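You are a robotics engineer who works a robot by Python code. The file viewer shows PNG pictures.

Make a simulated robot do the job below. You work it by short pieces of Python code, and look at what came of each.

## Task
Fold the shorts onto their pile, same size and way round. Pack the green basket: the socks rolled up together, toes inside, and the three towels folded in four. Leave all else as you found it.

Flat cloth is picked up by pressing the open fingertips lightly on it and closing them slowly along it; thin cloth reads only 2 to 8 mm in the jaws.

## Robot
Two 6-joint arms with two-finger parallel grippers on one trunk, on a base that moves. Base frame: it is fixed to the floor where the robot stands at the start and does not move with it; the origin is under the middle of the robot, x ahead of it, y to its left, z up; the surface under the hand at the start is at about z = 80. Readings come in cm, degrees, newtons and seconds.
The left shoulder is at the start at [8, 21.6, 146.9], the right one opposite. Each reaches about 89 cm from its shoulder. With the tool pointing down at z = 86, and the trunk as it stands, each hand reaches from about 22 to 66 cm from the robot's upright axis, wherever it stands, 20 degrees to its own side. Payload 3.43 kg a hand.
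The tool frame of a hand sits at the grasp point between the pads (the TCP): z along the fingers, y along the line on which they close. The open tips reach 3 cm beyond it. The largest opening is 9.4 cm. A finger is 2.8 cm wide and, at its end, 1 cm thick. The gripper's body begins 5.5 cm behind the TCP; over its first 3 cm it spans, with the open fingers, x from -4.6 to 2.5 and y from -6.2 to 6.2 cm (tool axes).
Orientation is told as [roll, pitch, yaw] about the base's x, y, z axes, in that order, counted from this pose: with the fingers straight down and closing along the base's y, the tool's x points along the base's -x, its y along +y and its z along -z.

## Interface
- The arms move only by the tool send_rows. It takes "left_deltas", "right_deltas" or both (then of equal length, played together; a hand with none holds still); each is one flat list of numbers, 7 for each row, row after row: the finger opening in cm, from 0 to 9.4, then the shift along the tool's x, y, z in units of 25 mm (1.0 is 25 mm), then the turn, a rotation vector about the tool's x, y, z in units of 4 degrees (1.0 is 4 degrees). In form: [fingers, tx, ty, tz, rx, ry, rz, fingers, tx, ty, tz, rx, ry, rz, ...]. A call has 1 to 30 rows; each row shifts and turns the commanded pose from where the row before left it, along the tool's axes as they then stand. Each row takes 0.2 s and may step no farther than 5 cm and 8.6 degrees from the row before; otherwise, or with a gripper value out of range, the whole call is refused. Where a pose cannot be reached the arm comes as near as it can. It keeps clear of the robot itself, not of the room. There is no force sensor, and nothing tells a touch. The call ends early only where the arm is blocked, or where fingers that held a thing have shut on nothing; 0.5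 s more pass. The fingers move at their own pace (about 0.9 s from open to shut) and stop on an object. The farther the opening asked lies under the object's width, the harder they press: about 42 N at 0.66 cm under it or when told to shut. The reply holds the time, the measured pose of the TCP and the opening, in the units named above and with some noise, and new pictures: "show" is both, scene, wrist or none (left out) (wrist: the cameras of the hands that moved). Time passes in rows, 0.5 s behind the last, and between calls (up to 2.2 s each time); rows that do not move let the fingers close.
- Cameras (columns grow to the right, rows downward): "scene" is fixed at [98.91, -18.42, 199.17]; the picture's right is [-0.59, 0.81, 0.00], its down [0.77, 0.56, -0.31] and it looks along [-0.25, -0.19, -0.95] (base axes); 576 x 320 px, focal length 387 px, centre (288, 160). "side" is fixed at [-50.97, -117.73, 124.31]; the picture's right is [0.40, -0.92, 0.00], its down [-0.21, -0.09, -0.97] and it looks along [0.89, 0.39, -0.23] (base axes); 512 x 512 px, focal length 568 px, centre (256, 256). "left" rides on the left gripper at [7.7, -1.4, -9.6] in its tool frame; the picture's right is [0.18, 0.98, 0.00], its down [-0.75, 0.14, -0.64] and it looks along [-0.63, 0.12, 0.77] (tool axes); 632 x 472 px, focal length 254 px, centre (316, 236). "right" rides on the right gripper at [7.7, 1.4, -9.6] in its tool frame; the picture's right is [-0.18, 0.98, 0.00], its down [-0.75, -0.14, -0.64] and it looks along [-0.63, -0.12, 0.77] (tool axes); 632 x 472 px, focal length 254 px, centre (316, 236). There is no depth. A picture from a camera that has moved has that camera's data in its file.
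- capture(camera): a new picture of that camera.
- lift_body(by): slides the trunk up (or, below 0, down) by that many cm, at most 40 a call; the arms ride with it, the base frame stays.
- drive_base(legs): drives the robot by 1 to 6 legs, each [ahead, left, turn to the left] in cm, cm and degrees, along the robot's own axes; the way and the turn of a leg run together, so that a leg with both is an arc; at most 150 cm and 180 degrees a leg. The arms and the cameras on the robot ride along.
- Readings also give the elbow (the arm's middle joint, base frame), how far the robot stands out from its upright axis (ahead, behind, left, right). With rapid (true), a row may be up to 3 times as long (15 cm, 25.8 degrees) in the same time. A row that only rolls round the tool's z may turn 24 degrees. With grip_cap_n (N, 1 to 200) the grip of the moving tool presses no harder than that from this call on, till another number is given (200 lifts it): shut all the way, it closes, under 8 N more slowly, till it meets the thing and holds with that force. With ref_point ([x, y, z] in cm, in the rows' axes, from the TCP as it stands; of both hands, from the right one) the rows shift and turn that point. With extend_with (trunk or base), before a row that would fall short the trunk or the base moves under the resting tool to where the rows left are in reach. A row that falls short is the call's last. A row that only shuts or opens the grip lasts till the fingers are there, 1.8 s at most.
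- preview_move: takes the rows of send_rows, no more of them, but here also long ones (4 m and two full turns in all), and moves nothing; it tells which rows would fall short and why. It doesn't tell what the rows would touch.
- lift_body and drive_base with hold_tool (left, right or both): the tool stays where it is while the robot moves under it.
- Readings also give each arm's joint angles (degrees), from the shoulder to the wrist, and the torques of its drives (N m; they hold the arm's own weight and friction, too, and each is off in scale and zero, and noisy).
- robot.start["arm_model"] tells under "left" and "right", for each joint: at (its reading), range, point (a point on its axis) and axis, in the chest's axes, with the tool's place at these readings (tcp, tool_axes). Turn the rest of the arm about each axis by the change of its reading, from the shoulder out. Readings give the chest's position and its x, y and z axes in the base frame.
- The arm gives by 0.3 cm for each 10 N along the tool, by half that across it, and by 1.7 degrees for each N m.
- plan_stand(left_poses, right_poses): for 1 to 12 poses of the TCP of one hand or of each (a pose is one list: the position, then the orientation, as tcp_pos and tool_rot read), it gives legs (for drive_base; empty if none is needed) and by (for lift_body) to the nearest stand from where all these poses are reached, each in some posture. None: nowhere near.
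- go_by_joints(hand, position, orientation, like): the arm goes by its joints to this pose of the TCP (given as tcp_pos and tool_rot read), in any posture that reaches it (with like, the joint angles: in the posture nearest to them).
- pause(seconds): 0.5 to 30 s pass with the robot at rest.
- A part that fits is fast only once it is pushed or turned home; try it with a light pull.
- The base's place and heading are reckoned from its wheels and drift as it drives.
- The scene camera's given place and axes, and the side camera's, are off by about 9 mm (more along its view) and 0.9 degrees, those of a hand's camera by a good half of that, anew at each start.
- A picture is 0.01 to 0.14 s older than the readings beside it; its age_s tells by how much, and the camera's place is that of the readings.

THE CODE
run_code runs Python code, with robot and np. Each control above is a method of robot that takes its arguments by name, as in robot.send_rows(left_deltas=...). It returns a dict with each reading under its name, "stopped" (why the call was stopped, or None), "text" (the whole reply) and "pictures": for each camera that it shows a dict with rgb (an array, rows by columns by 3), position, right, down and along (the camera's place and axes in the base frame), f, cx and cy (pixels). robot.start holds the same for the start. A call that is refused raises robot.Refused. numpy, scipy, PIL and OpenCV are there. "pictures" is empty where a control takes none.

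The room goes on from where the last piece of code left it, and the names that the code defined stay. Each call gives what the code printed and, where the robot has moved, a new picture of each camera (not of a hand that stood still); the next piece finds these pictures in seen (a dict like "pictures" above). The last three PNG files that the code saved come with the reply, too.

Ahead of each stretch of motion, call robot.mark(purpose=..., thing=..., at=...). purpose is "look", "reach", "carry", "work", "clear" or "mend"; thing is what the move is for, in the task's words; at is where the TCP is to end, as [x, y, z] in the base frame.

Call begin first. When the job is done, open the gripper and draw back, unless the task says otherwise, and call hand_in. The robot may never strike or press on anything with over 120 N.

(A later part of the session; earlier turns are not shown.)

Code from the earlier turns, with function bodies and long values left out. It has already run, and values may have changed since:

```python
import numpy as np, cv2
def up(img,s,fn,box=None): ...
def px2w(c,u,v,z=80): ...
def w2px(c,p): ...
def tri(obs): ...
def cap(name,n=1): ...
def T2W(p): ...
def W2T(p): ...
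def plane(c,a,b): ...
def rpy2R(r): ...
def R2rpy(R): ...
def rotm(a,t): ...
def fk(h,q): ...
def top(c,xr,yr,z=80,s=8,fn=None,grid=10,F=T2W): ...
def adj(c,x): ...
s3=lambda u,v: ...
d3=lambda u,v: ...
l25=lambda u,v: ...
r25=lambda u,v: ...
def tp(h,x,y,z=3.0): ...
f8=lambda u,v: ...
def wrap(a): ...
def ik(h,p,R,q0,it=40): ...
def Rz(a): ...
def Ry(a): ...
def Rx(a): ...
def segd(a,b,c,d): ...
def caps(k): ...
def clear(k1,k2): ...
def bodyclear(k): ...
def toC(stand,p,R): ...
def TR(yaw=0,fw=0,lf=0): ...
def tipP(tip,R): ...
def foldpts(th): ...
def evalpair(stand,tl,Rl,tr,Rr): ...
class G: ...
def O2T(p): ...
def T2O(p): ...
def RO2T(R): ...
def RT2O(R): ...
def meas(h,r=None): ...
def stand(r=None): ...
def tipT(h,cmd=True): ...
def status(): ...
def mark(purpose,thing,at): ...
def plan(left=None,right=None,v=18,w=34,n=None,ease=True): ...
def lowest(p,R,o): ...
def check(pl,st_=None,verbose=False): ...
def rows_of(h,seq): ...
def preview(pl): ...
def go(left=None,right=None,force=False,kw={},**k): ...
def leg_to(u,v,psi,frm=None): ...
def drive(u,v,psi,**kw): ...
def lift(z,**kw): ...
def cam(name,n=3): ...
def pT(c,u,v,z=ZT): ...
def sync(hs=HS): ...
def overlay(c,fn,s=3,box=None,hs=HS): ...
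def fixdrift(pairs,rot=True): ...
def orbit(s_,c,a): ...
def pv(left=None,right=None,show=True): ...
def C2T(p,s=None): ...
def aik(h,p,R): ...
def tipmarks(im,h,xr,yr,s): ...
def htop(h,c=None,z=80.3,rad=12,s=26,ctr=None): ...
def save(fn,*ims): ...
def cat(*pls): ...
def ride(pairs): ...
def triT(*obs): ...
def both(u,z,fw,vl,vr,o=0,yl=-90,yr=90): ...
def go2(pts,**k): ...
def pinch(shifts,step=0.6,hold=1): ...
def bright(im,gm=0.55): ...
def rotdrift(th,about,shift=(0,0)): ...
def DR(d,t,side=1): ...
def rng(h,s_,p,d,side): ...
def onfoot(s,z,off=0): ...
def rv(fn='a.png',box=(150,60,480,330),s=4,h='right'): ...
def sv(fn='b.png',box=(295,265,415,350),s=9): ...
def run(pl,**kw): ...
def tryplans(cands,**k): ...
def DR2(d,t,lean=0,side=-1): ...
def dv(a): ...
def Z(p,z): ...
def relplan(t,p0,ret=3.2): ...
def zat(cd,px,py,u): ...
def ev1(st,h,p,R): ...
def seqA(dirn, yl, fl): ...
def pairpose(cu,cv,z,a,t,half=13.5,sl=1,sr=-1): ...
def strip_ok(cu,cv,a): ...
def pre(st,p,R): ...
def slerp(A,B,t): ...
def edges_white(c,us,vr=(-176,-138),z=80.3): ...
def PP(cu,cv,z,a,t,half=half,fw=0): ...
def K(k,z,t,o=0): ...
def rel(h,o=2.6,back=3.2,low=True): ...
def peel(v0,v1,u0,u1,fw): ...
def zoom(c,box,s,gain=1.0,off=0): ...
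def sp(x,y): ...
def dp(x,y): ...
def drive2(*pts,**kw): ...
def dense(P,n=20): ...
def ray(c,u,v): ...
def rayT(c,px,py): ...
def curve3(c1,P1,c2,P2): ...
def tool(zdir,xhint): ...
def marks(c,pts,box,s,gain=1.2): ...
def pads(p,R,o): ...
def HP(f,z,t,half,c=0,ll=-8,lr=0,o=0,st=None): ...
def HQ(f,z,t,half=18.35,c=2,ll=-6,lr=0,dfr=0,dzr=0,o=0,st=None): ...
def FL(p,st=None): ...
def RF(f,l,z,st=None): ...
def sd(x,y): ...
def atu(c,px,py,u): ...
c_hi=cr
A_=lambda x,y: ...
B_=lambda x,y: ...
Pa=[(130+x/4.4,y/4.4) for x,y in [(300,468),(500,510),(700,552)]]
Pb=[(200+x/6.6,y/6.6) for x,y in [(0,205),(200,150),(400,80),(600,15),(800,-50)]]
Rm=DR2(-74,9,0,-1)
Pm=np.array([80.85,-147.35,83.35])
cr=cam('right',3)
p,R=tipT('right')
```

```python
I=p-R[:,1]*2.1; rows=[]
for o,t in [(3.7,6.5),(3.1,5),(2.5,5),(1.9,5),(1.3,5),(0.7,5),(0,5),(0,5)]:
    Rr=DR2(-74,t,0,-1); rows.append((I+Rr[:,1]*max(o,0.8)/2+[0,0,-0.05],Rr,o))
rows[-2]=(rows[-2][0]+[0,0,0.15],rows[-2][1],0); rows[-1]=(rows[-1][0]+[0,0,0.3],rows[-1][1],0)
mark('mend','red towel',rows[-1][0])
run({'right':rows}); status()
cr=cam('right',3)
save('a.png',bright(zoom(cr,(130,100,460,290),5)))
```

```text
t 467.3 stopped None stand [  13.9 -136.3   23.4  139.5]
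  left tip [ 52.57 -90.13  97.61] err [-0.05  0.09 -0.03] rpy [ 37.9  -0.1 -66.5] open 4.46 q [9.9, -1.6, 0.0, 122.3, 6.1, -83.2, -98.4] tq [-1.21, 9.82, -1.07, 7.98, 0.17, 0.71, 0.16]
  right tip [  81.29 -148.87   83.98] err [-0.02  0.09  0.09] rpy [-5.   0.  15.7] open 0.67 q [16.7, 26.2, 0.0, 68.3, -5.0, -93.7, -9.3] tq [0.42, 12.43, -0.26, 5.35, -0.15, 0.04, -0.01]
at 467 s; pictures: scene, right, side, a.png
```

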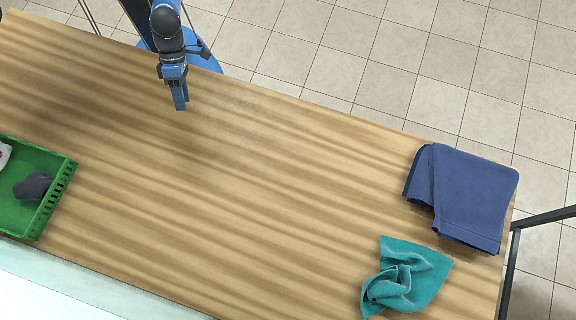

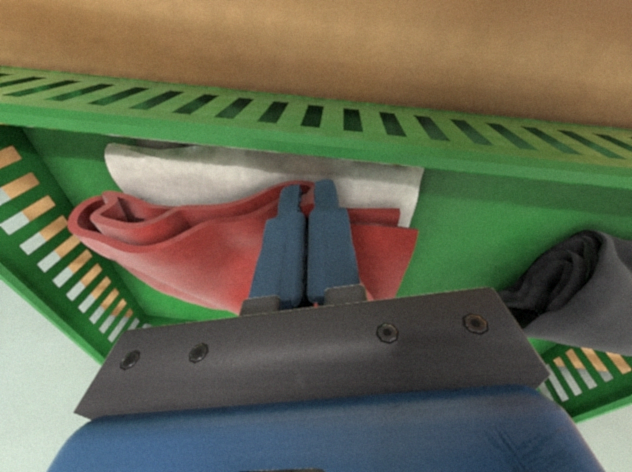

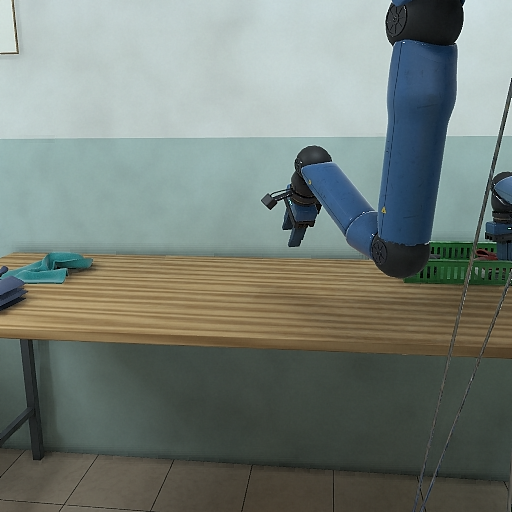

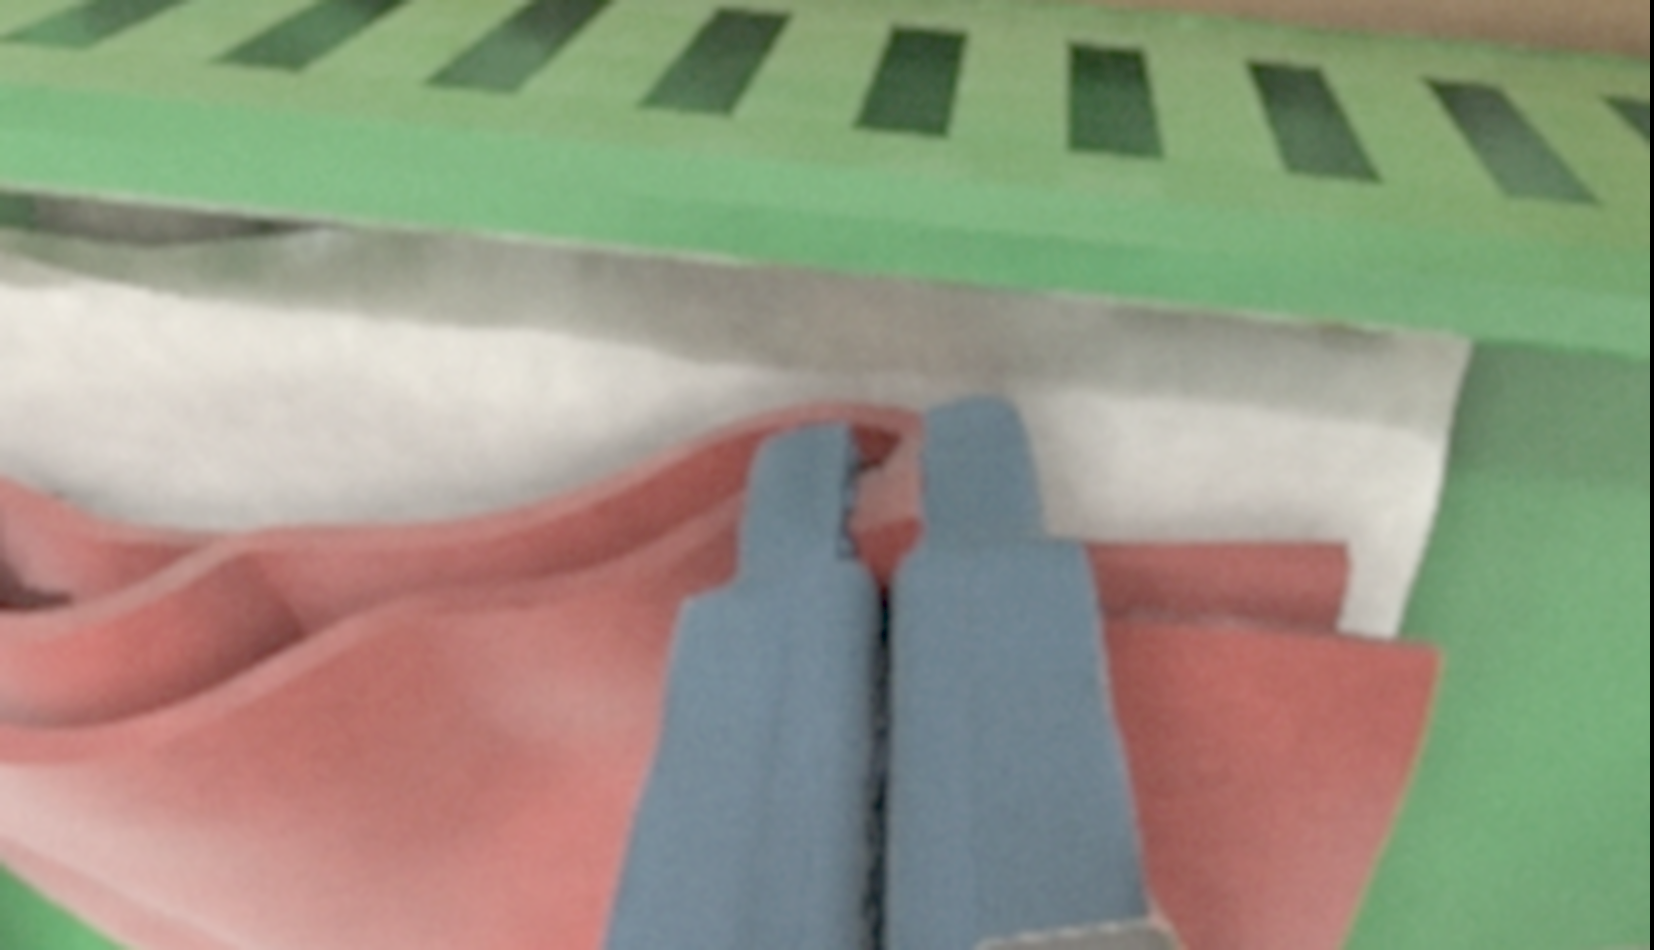

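```python
W=[((81.9,-147.9,85.9),DR2(-78,12,0,-1),0),((82.8,-145.7,85.9),DR2(-85,22,0,-1),0),((83.0,-144.9,84.9),DR2(-88,28,0,-1),0)]
mark('mend','red towel',W[-1][0])
go(right=W,v=5,w=18); status()
cr=cam('right',3); cs=cam('scene',2)
save('a.png',bright(zoom(cr,(60,100,460,310),4.2)))
```

```text
rows 10 min [margL margR arms bodyL bodyR tip elbow] [24.7 14.1 32.1  5.9 18.7  4.2 23.2] at [0 9 0 0 1 0 0] max dq 5.0
t 469.8 stopped None stand [  13.9 -136.3   23.4  139.5]
  left tip [ 52.57 -90.14  97.62] err [-0.04  0.08 -0.02] rpy [ 37.9  -0.1 -66.5] open 4.46 q [9.9, -1.6, 0.0, 122.3, 6.1, -83.2, -98.4] tq [-0.85, 9.93, -0.84, 7.83, 0.09, 0.69, 0.11]
  right tip [  82.96 -144.84   84.96] err [-0.04  0.06  0.06] rpy [-28.1  -0.1   2. ] open 0.65 q [3.4, 37.4, 0.0, 46.2, -26.6, -92.5, 18.9] tq [0.71, 14.49, -0.17, 5.11, -0.33, -0.14, -0.04]
at 470 s; pictures: scene, right, side, a.png
```

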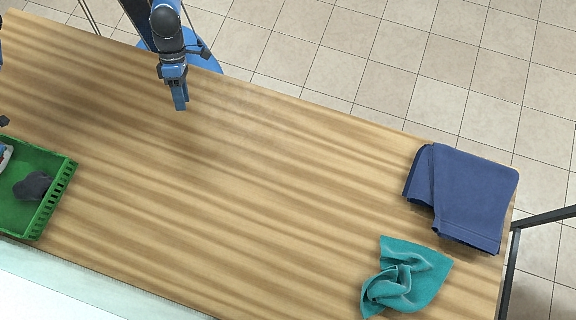

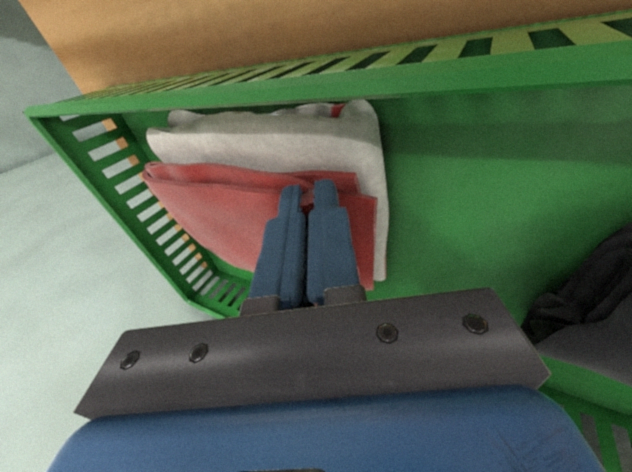

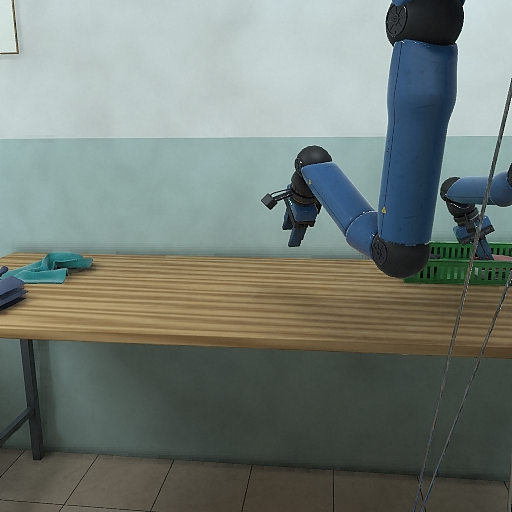

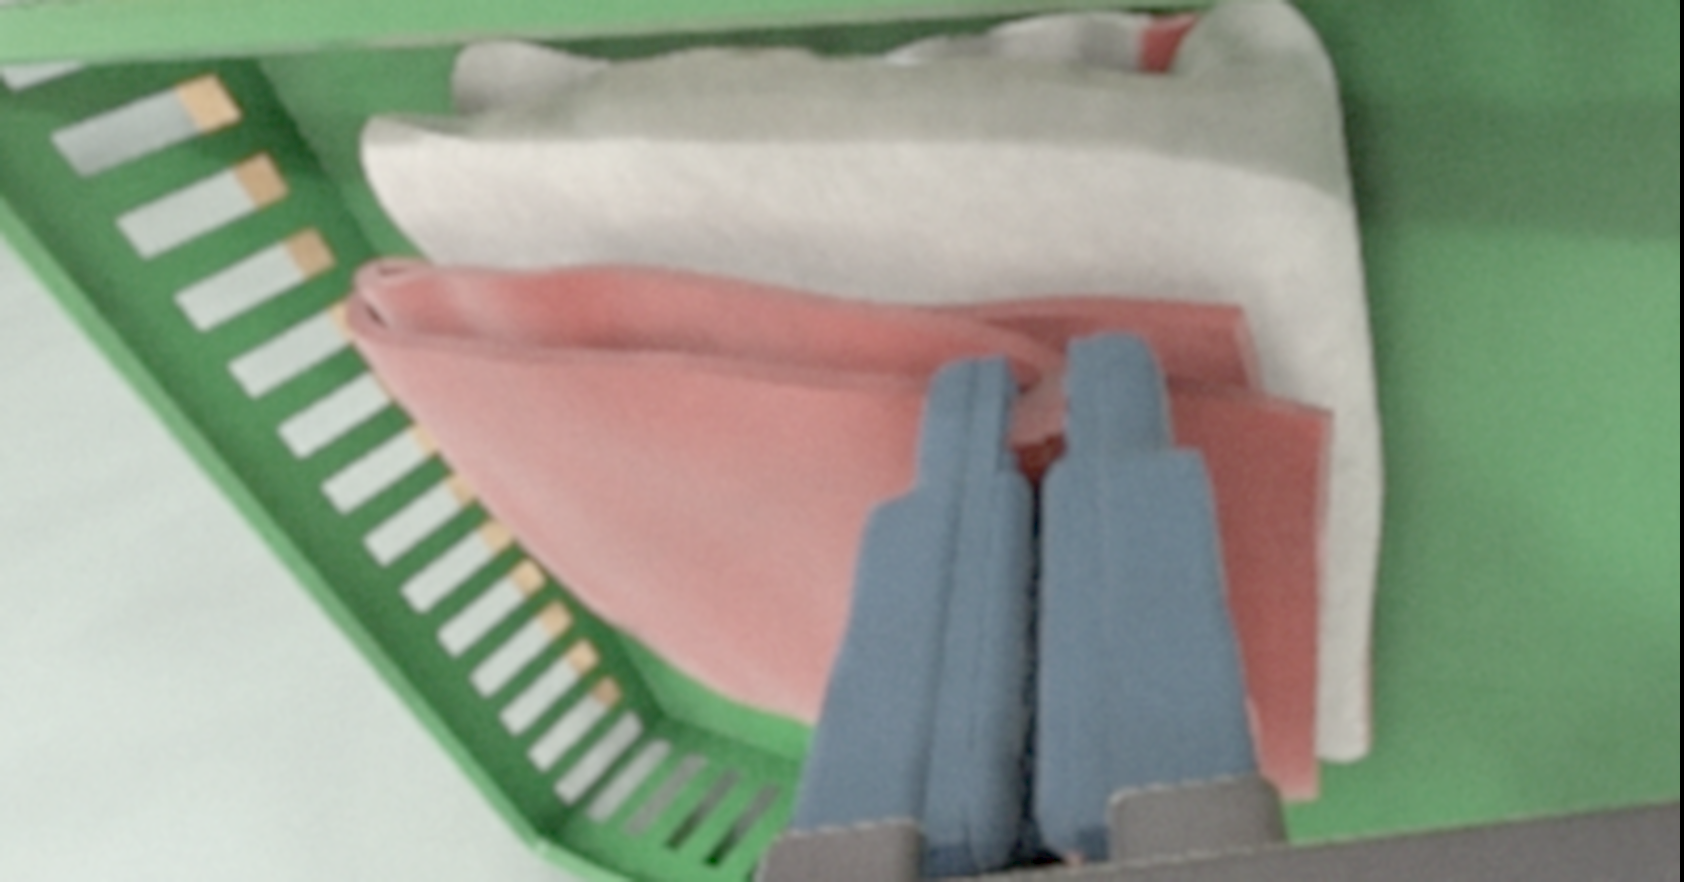

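```python
W=rel('right',o=3.4,back=3.8)+[((84,-146.5,96),TR(2,8,-10),4.5)]
mark('clear','red towel',W[-1][0])
go(right=W,v=10,w=30); status()
cr=cam('right',3); cs=cam('scene',3)
save('a.png',bright(zoom(cr,(60,0,500,250),3.8)))
top(cr,(74,104),(-170,-132),z=84.3,s=26,fn='b.png',grid=5);
```

```text
rows 10 min [margL margR arms bodyL bodyR tip elbow] [24.8  8.4 32.1  5.9 19.8  4.1 23.2] at [0 9 0 0 9 1 0] max dq 7.0
t 472.4 stopped None stand [  13.9 -136.3   23.4  139.5]
  left tip [ 52.58 -90.11  97.6 ] err [-0.03  0.11 -0.04] rpy [ 37.9  -0.1 -66.5] open 4.46 q [9.9, -1.6, 0.0, 122.3, 6.1, -83.2, -98.4] tq [-1.33, 9.81, -1.07, 8.2, 0.11, 0.69, 0.16]
  right tip [  83.95 -146.4    96.03] err [-0.05  0.1   0.03] rpy [-10.5  -7.7   2.8] open 4.46 q [11.6, 29.9, 0.0, 83.2, -12.1, -106.8, 5.6] tq [-0.08, 13.6, -0.15, 5.27, -0.26, 0.11, 0.0]
at 472 s; pictures: scene, right, side, a.png, b.png
```

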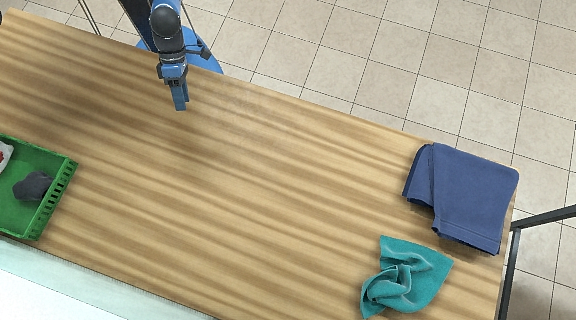

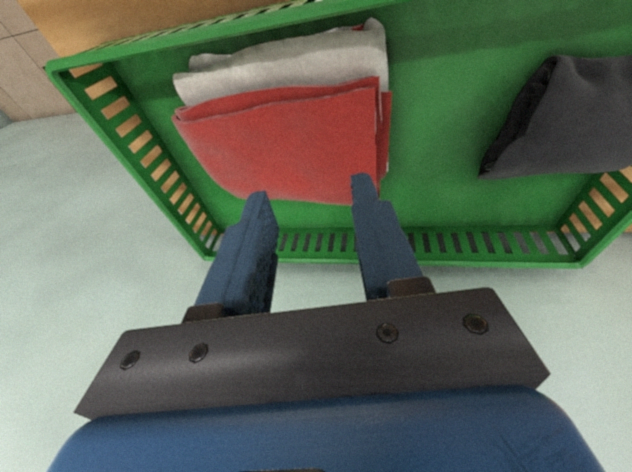

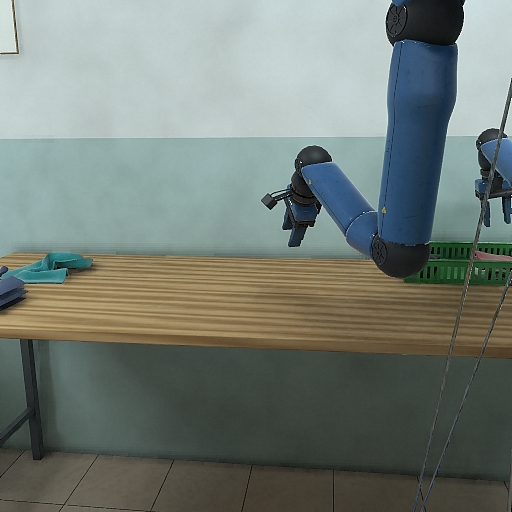

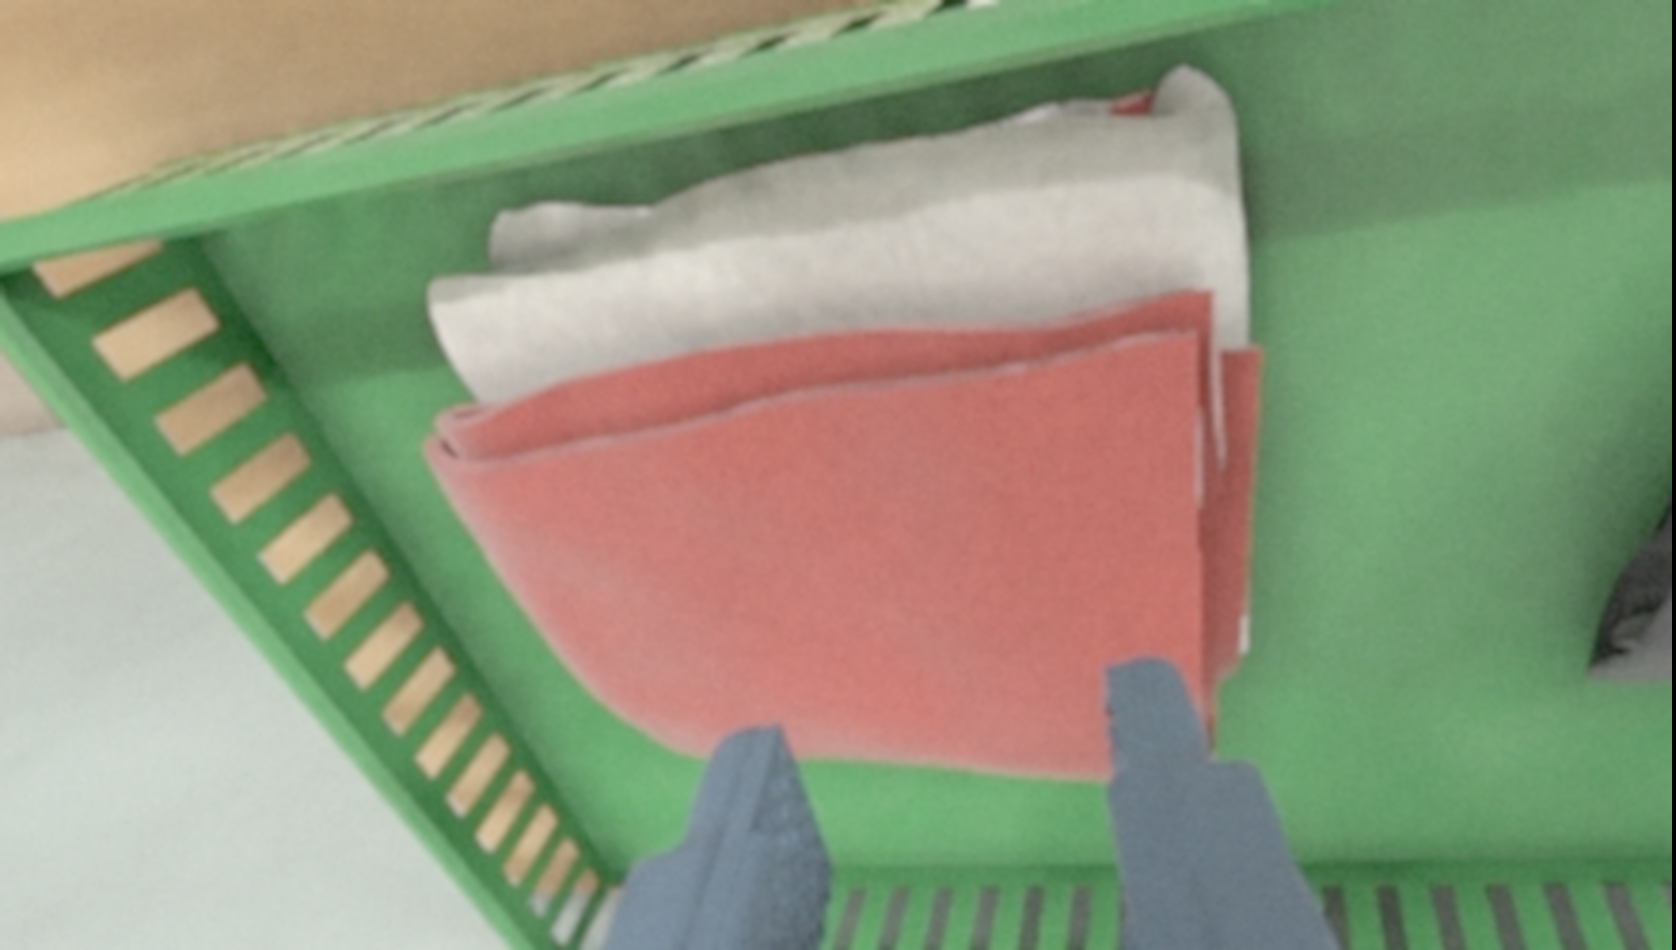

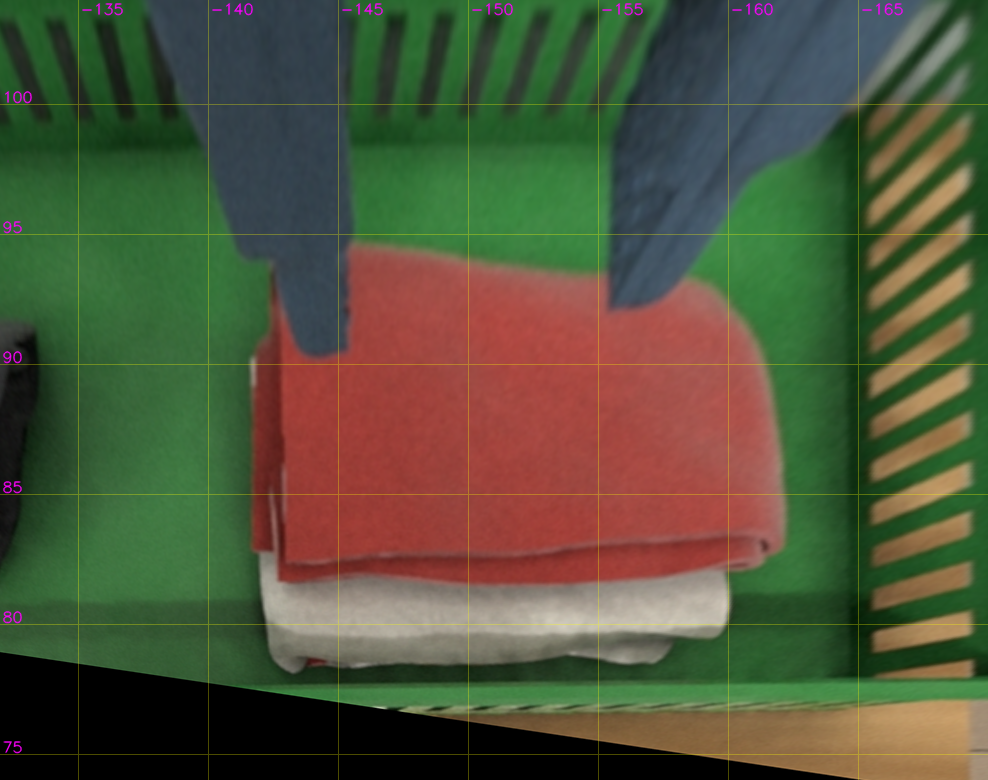

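```python
c_red=cr
cs=cam('scene',6); cd=cam('side',6)
save('a.png',zoom(cs,(345,225,465,320),12,1.5))
save('b.png',zoom(cd,(0,240,110,300),14,1.6))
top(cs,(55,100),(-35,8),z=81,s=22,fn='c.png',grid=5);
```

```text
at 472 s; pictures: a.png, b.png, c.png
```

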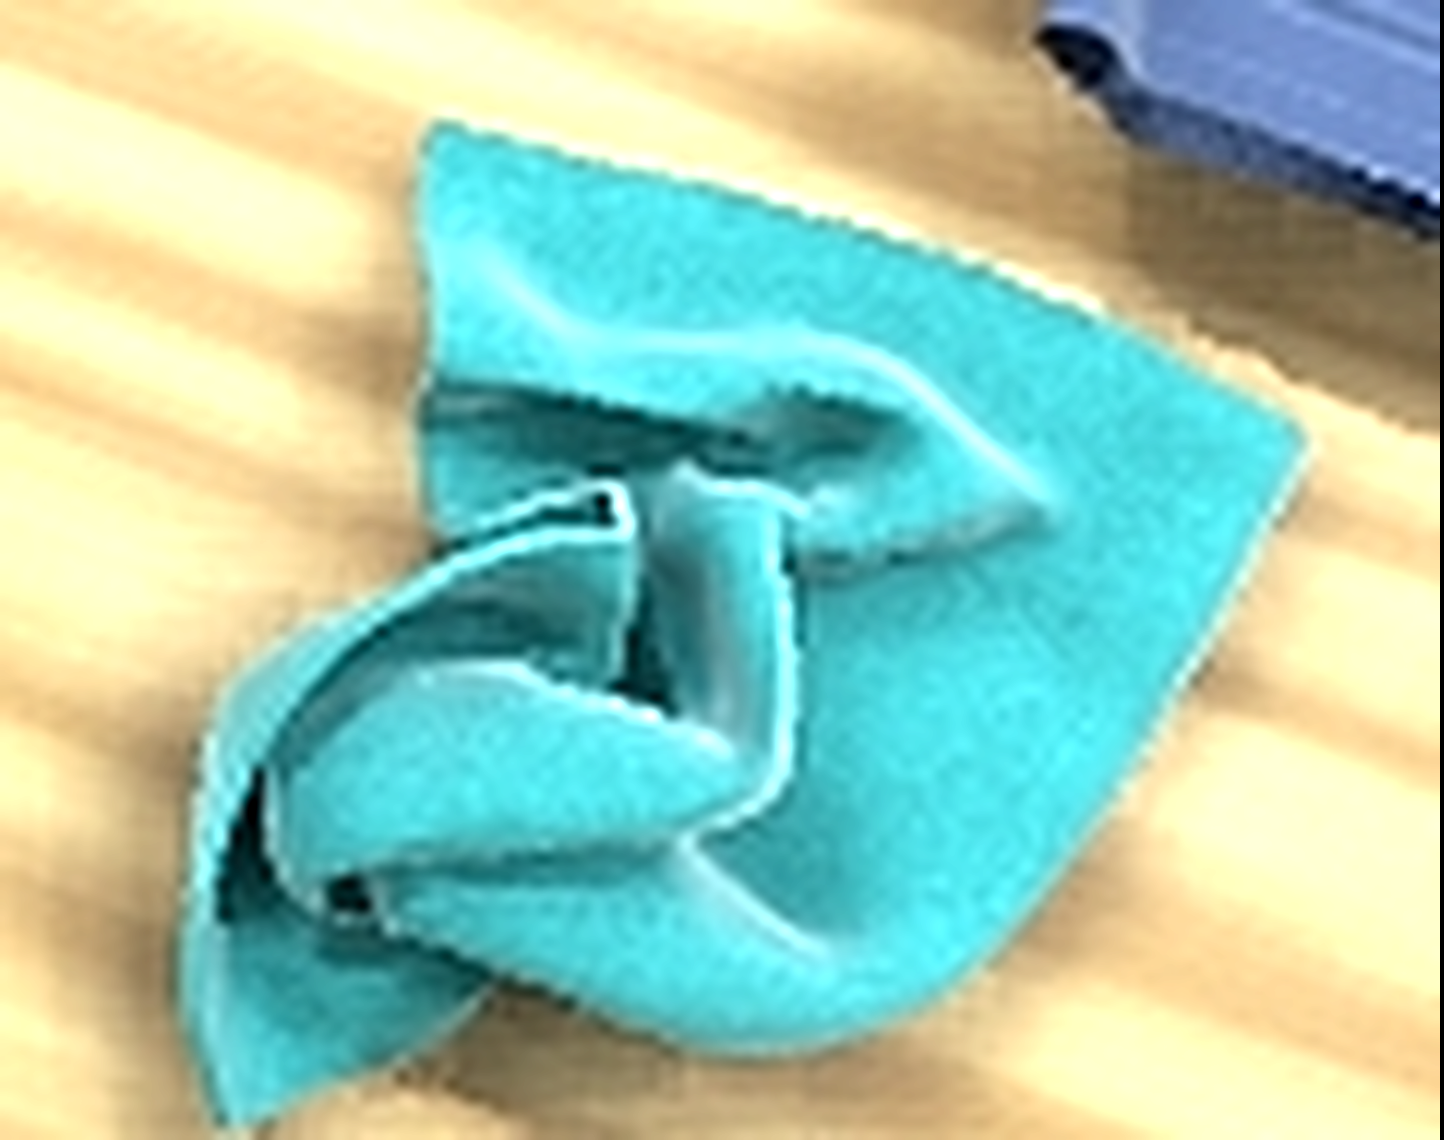

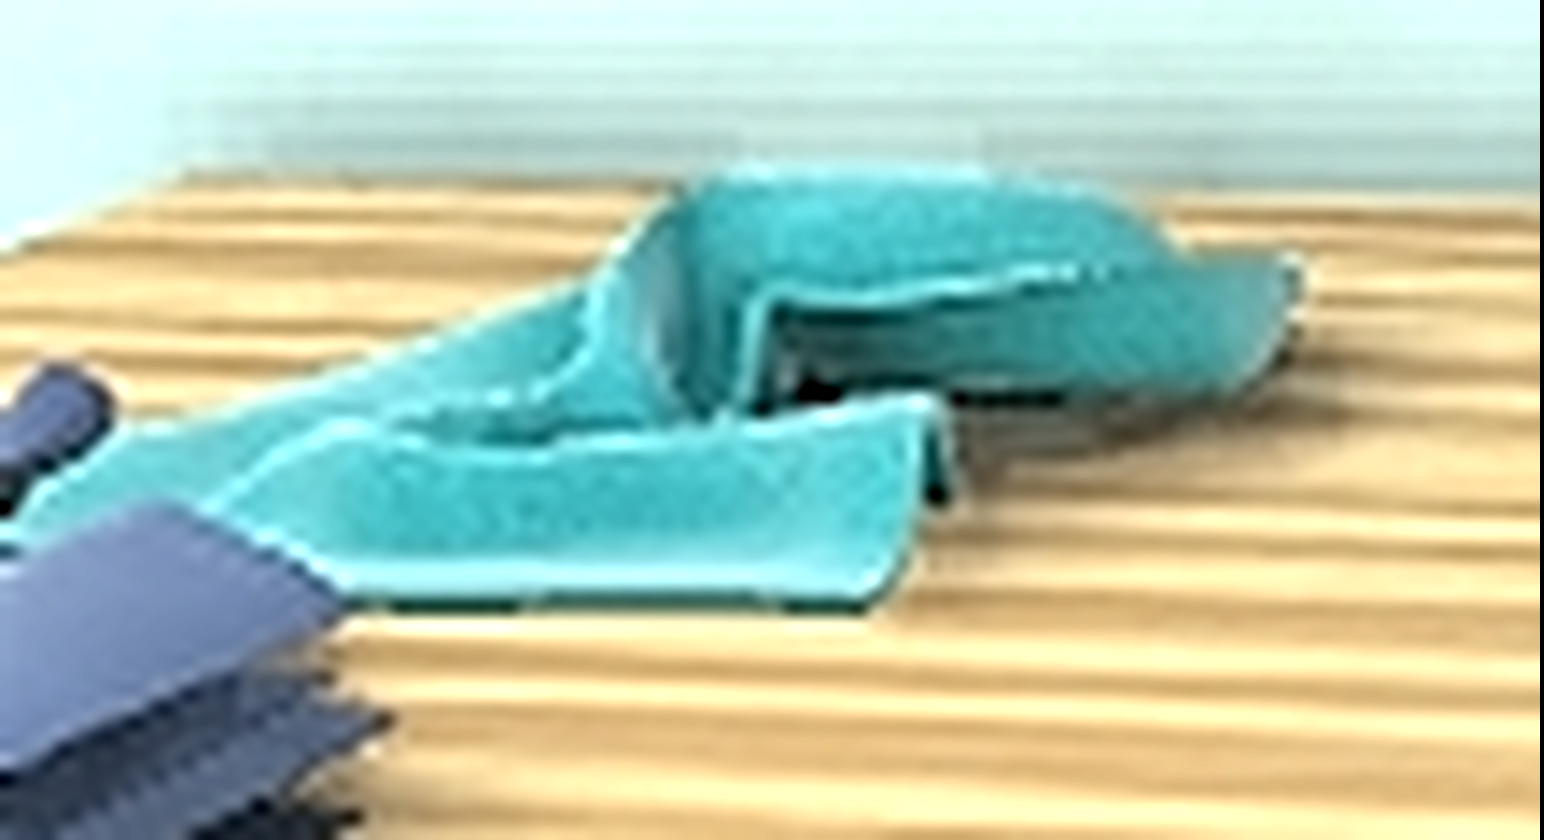

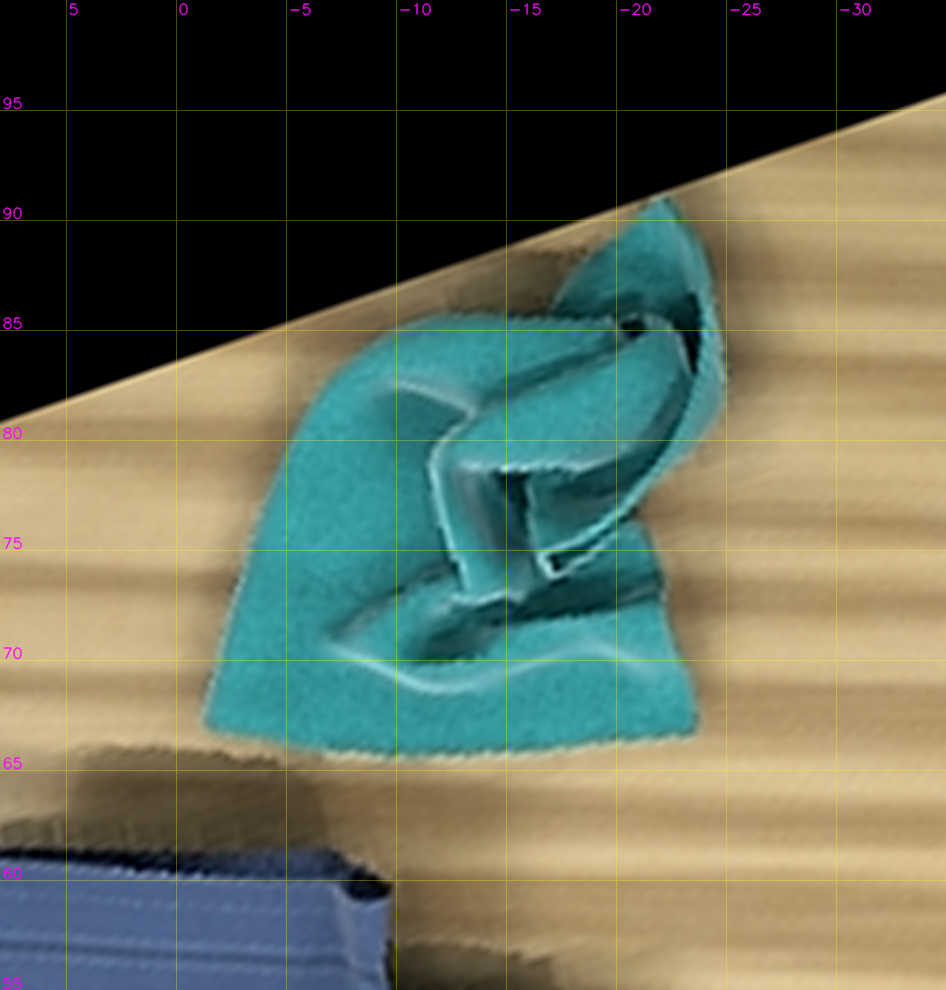

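```python
P1=[(345+x/12,225+y/12) for x,y in [(620,525),(520,535),(400,595),(300,690),(235,790),(205,900),(205,1020),(228,1122)]]
P2=[(x/14,240+y/14) for x,y in [(765,298),(850,303),(950,290),(1050,275),(1150,268),(1250,260),(1295,268),(1303,290),(1280,345),(1230,395)]]
curve3(cs,P1,cd,P2)
A=pT(cs,345+432/12,225+120/12,80.3); D=pT(cs,345+1310/12,225+438/12,80.3); print('A',A,'D',D,np.linalg.norm(A-D), triT((cs,345+432/12,225+120/12),(cd,868/14,240+603/14)))
Bs=[pT(cs,345+228/12,225+1128/12,z) for z in (80.3,81,82,83,84,85)]
save('a.png',marks(cd,Bs,(0,240,110,300),14,1.6))
print(Bs[3],[j['range'] for j in robot.start['arm_model']['right']['joints']] if 'joints' in robot.start['arm_model']['right'] else robot.start['arm_model']['right'])
```

```text
[396.7 268.8] [(0.1, [75.1, -17.6, 84.3], 0.02)]
[388.3 269.6] [(1.4, [76.1, -19.7, 84.2], 0.02)]
[378.3 274.6] [(2.9, [78.3, -22.1, 84.1], 0.02)]
[370.  282.5] [(4.2, [81.2, -23.7, 83.7], 0.03)]
[364.6 290.8] [(5.0, [83.8, -24.4, 83.2], 0.03), (9.0, [83.7, -23.8, 80.1], 0.0)]
[362.1 300. ] [(5.8, [86.4, -24.3, 82.5], 0.01), (8.0, [86.3, -23.9, 80.6], 0.0)]
[362.1 310. ] [(6.5, [88.9, -23.4, 81.5], 0.0), (7.3, [88.9, -23.2, 80.9], 0.01)]
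[364.  318.5] [(5.8, [90.9, -22.2, 81.3], 0.0), (8.1, [90.9, -21.8, 79.4], 0.02)]
A [ 66.56825712 -23.51980099  80.3       ] D [66.93827366 -0.95363445 80.3       ] 22.569199906020412 (array([ 66.5, -23.4,  80.1]), [array([ 0.1, -0. ]), array([0.2, 0. ])])
[ 90.99047139 -22.4998488   83.        ] {'at': [16.38, 14.75, 0.0, 82.92, 0.05, -97.61, -16.44], 'range': [[-107.0, 107.0], [-66.0, 124.0], [0.0, 0.0], [2.0, 147.0], [-164.0, 164.0], [-115.0, 115.0], [-172.0, 172.0]], 'point': [[7.96, -21.56, 10.21], [7.97, -21.56, 0.02], [10.62, -22.34, -10.49], [20.26, -25.17, -34.08], [30.4, -28.15, -36.39], [50.93, -34.19, -33.5], [50.94, -34.18, -40.5]], 'axis': [[0.0002, 0.0, -1.0], [-0.282, -0.9594, 0.0], [0.0, 0.0, 0.0], [-0.282, -0.9594, 0.0], [0.9508, -0.2795, 0.1336], [-0.2819, -0.9594, -0.0009], [0.0014, 0.0005, -1.0]], 'slides': [False, False, False, False, False, False, False], 'tcp': [50.96, -34.18, -54.0], 'tool_axes': [[-1.0, -0.0011, -0.0014], [-0.0011, 1.0, 0.0005], [0.0014, 0.0005, -1.0]]}
at 472 s; pictures: a.png
```

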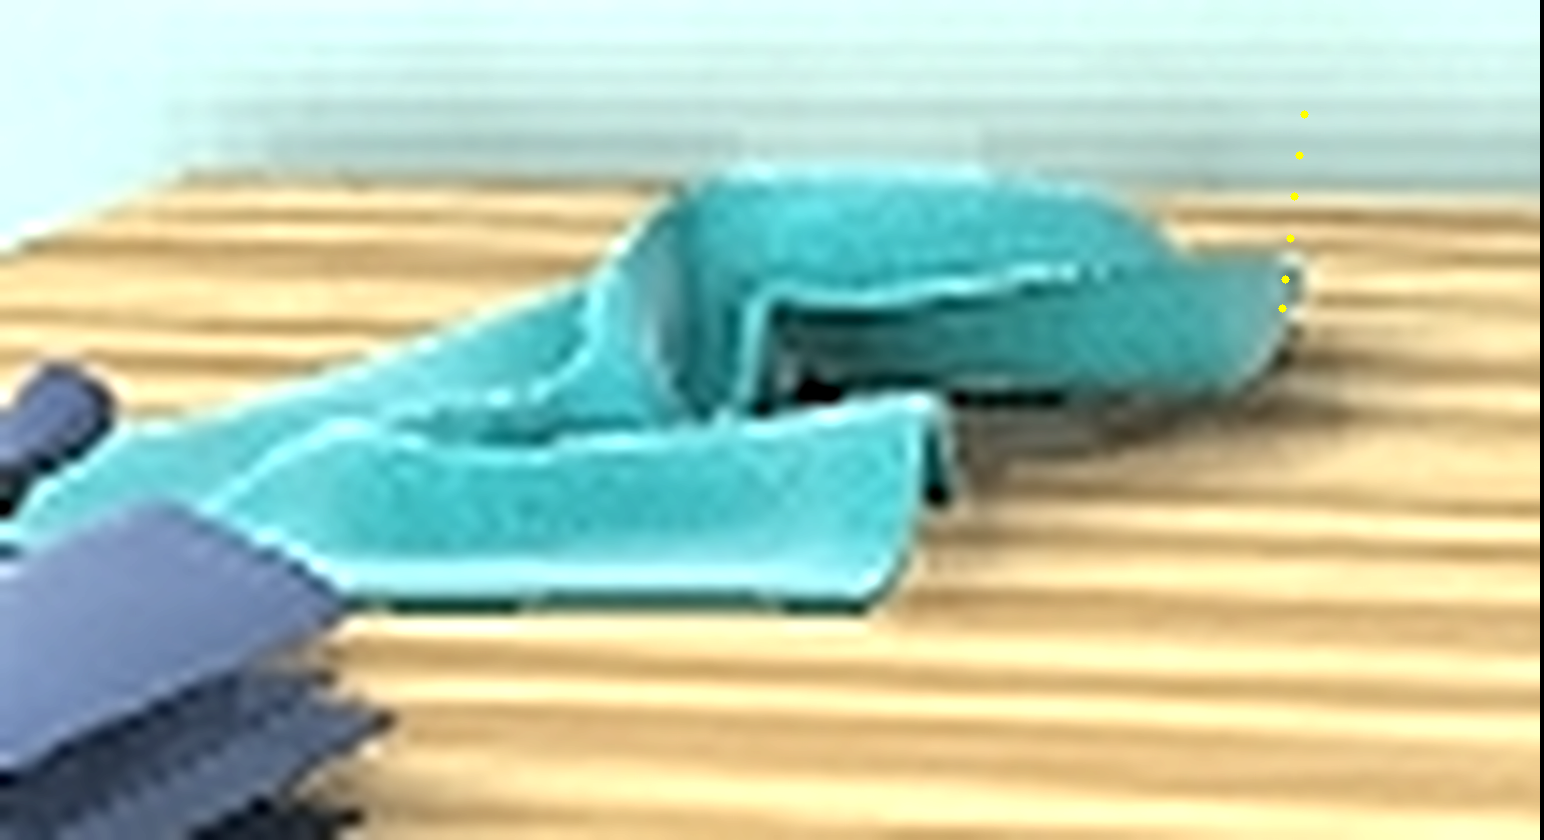

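```python
PA=np.array([68.0,-22.4,80.1]); PB=np.array([88.8,-22.5,80.2])
def RA_(t,l): return DR2(100,t,l,1)
def RB_(t,l,side=1): return DR2(115,t,l,side)
print(RA_(6,10).round(2))
res=[]
for v in (-30,-38,-46,-54,-62):
  for psi in (10,20,30,40,50):
    for zc in (122,128,134):
      st=(13.5,v,psi,zc)
      for la in (0,10,20):
        for lb in (0,8,16):
          for tb in (8,):
            e=evalpair(st,PA,RA_(6,la),PB,RB_(tb,lb))
            res.append((round(min(e[0],e[1],e[2]*2,e[3]*2),1),st,la,lb,np.round(e[:4],1),round(min(e[6]['e'][2],e[7]['e'][2])+zc-80,1)))
res.sort(key=lambda r:-r[0])
for r in res[:12]: print(r)
for r in [r for r in res if r[2]<=10 and r[3]<=8][:5]: print(r)
```

```text
[[-0.97 -0.19  0.15]
 [-0.17  0.98  0.13]
 [-0.17  0.1  -0.98]]
(np.float64(11.3), (13.5, -54, 40, 122), 20, 16, array([23.4, 12.1,  5.7, 13.2]), np.float64(14.7))
(np.float64(10.8), (13.5, -54, 50, 122), 20, 8, array([14.6, 14.6,  5.4, 13.1]), np.float64(17.9))
(np.float64(10.3), (13.5, -54, 50, 122), 20, 16, array([14.6, 28.2,  5.2, 13.1]), np.float64(17.9))
(np.float64(10.2), (13.5, -54, 50, 128), 20, 16, array([14.6, 18. ,  5.1, 12.9]), np.float64(23.6))
(np.float64(9.1), (13.5, -46, 40, 134), 20, 16, array([15.1,  9.1,  4.5, 10.3]), np.float64(25.8))
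(np.float64(8.8), (13.5, -46, 40, 128), 20, 8, array([15.1,  8.8,  4.4, 10.2]), np.float64(19.7))
(np.float64(8.2), (13.5, -46, 30, 122), 20, 16, array([18.4, 15.5,  4.1, 11. ]), np.float64(12.0))
(np.float64(7.8), (13.5, -54, 40, 122), 10, 16, array([19.1, 12.1,  3.9, 16. ]), np.float64(18.1))
(np.float64(7.6), (13.5, -46, 40, 122), 20, 16, array([15.1, 26.1,  3.8, 10.8]), np.float64(14.4))
(np.float64(7.6), (13.5, -54, 50, 122), 10, 8, array([13.6, 14.6,  3.8, 16.4]), np.float64(22.5))
(np.float64(7.5), (13.5, -46, 40, 122), 20, 8, array([15.1, 18.8,  3.7, 10.8]), np.float64(14.4))
(np.float64(7.3), (13.5, -54, 50, 122), 10, 16, array([13.6, 28.2,  3.6, 16.4]), np.float64(18.6))
(np.float64(7.6), (13.5, -54, 50, 122), 10, 8, array([13.6, 14.6,  3.8, 16.4]), np.float64(22.5))
(np.float64(5.4), (13.5, -46, 40, 128), 10, 8, array([15.9,  8.8,  2.7, 13.1]), np.float64(23.3))
(np.float64(4.9), (13.5, -46, 40, 122), 10, 8, array([15.9, 18.8,  2.5, 13.4]), np.float64(17.8))
(np.float64(4.4), (13.5, -46, 50, 128), 10, 0, array([ 6.4,  9.1,  2.2, 13.5]), np.float64(27.6))
(np.float64(4.2), (13.5, -46, 50, 122), 10, 8, array([ 7.5, 16.8,  2.1, 13.1]), np.float64(17.7))
at 472 s; pictures: none, as the robot has not moved
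```

```python
ST=(13.5,-51,47,125); ST0=(13.5,-51,47,139.5)
RA=RA_(6,12); RB=RB_(8,9)
e=evalpair(ST,PA,RA,PB,RB); print(np.round(e[:4],1),e[4].round(0),e[5].round(0))
hA=PA+[-1.5,0.5,7+14.5]; hB=PB+[-0.5,-2,7+14.5]
e=evalpair(ST0,hA,RA,hB,RB); print(np.round(e[:4],1))
pl_,Rl_=pre(ST0,hA,RA); pr_,Rr_=pre(ST0,hB,RB); print(pl_,pr_)
pL,RL=tipT('left'); pR,RR=tipT('right')
pl=plan([((pL+pl_)/2+[0,0,1],slerp(RL,Rl_,0.5),3.6),(pl_,Rl_,3.6)],[((pR+pr_)/2+[0,0,1],slerp(RR,Rr_,0.5),3.6),(pr_,Rr_,3.6)],v=22,w=38); m=check(pl,verbose=True)
```

```text
[14.5 14.9  3.5 14.2] [-42.  46.   0.  51.  -7. -86.   6.] [ 15.  49.   0.  47.   7. -85.   7.]
[15.1 15.3  5.6 14.1]
[  74.13131849 -130.83147611  101.58      ] [  93.07239662 -141.93262738  101.68      ]
0 [24.4  8.2 32.1  6.  20.1 15.6 23.2] [  7.  -1.   0. 123.   4. -85. -94.] [  12.   31.    0.   83.  -11. -107.    6.]
1 [24.3  8.  32.1  6.3 20.6 16.3 23.3] [  1.   0.   0. 123.  -0. -88. -85.] [  12.   32.    0.   82.  -10. -107.    6.]
2 [22.9  8.  32.1  6.9 21.4 17.2 23.5] [ -7.   3.   0. 122.  -5. -92. -74.] [  13.   33.    0.   81.   -8. -107.    6.]
3 [18.7  8.  31.5  7.5 22.1 18.  23.9] [-13.   7.   0. 120.  -9. -96. -64.] [  13.   35.    0.   79.   -7. -107.    6.]
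4 [14.9  8.3 28.4  8.1 22.8 18.6 24.6] [ -19.   11.    0.  116.  -11. -100.  -55.] [  14.   36.    0.   78.   -5. -107.    6.]
5 [12.1  8.8 25.3  8.6 23.5 19.1 25.4] [ -24.   15.    0.  112.  -12. -103.  -46.] [  14.   38.    0.   76.   -3. -106.    6.]
6 [10.1  9.5 21.7  9.2 24.2 19.5 26.5] [ -28.   19.    0.  107.  -13. -105.  -37.] [  14.   39.    0.   74.   -1. -105.    7.]
7 [ 9.1 10.4 18.1  9.8 24.9 19.9 27.9] [ -32.   24.    0.  100.  -13. -106.  -29.] [  15.   41.    0.   72.    0. -105.    7.]
8 [ 9.  11.3 14.5 10.7 25.6 20.2 29.6] [ -35.   29.    0.   93.  -12. -106.  -20.] [  15.   43.    0.   70.    2. -104.    7.]
9 [ 9.9 12.5 11.2 11.6 26.3 20.5 31.6] [ -38.   34.    0.   85.  -11. -105.  -12.] [  15.   44.    0.   68.    4. -102.    7.]
10 [12.2 13.9  8.1 12.8 27.  20.8 33.9] [ -40.   40.    0.   76.   -9. -103.   -4.] [  16.   46.    0.   65.    6. -101.    7.]
11 [14.4 14.9  6.3 13.7 27.4 21.  35.7] [ -41.   43.    0.   69.   -8. -101.    2.] [  16.   47.    0.   63.    7. -100.    7.]
12 [15.1 15.3  5.6 14.1 27.6 21.  36.5] [-42.  45.   0.  66.  -7. -99.   4.] [  16.   47.    0.   63.    7. -100.    7.]
rows 13 min [margL margR arms bodyL bodyR tip elbow] [ 9.   8.   5.6  6.  20.1 15.6 23.2] at [ 8  2 12  0  0  0  0] max dq 11.0
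at 472 s; pictures: none, as the robot has not moved
```

```python
mark('reach','teal towel',(PA+PB)/2+[0,0,7])
run(pl)
drive2((11.3,-80,23.4),(13.5,-51,47))
cl=cam('left',2); cr=cam('right',2); cs=cam('scene',2)
save('a.png',bright(zoom(cl,(0,0,632,330),1.5)),bright(zoom(cr,(0,0,632,330),1.5)))
```

```text
t 480.9 stopped None stand [ 13.7 -50.6  46.4 139.5]
  left tip [ 66.89 -21.98 101.68] err [0. 0. 0.] rpy [  5.9 -12.    9.6] open 3.55 q [-41.8, 44.9, 0.0, 66.5, -6.9, -99.8, 3.8] tq [-1.07, 23.02, -1.52, 7.14, -0.17, 0.17, 0.2]
  right tip [ 88.71 -24.8  101.71] err [0. 0. 0.] rpy [ 8.1 -8.8 24.3] open 3.55 q [16.1, 47.2, 0.0, 62.4, 7.1, -99.9, 7.2] tq [-0.1, 16.01, -0.25, 5.73, 0.2, 0.32, -0.02]
at 481 s; pictures: scene, right, left, side, a.png
```

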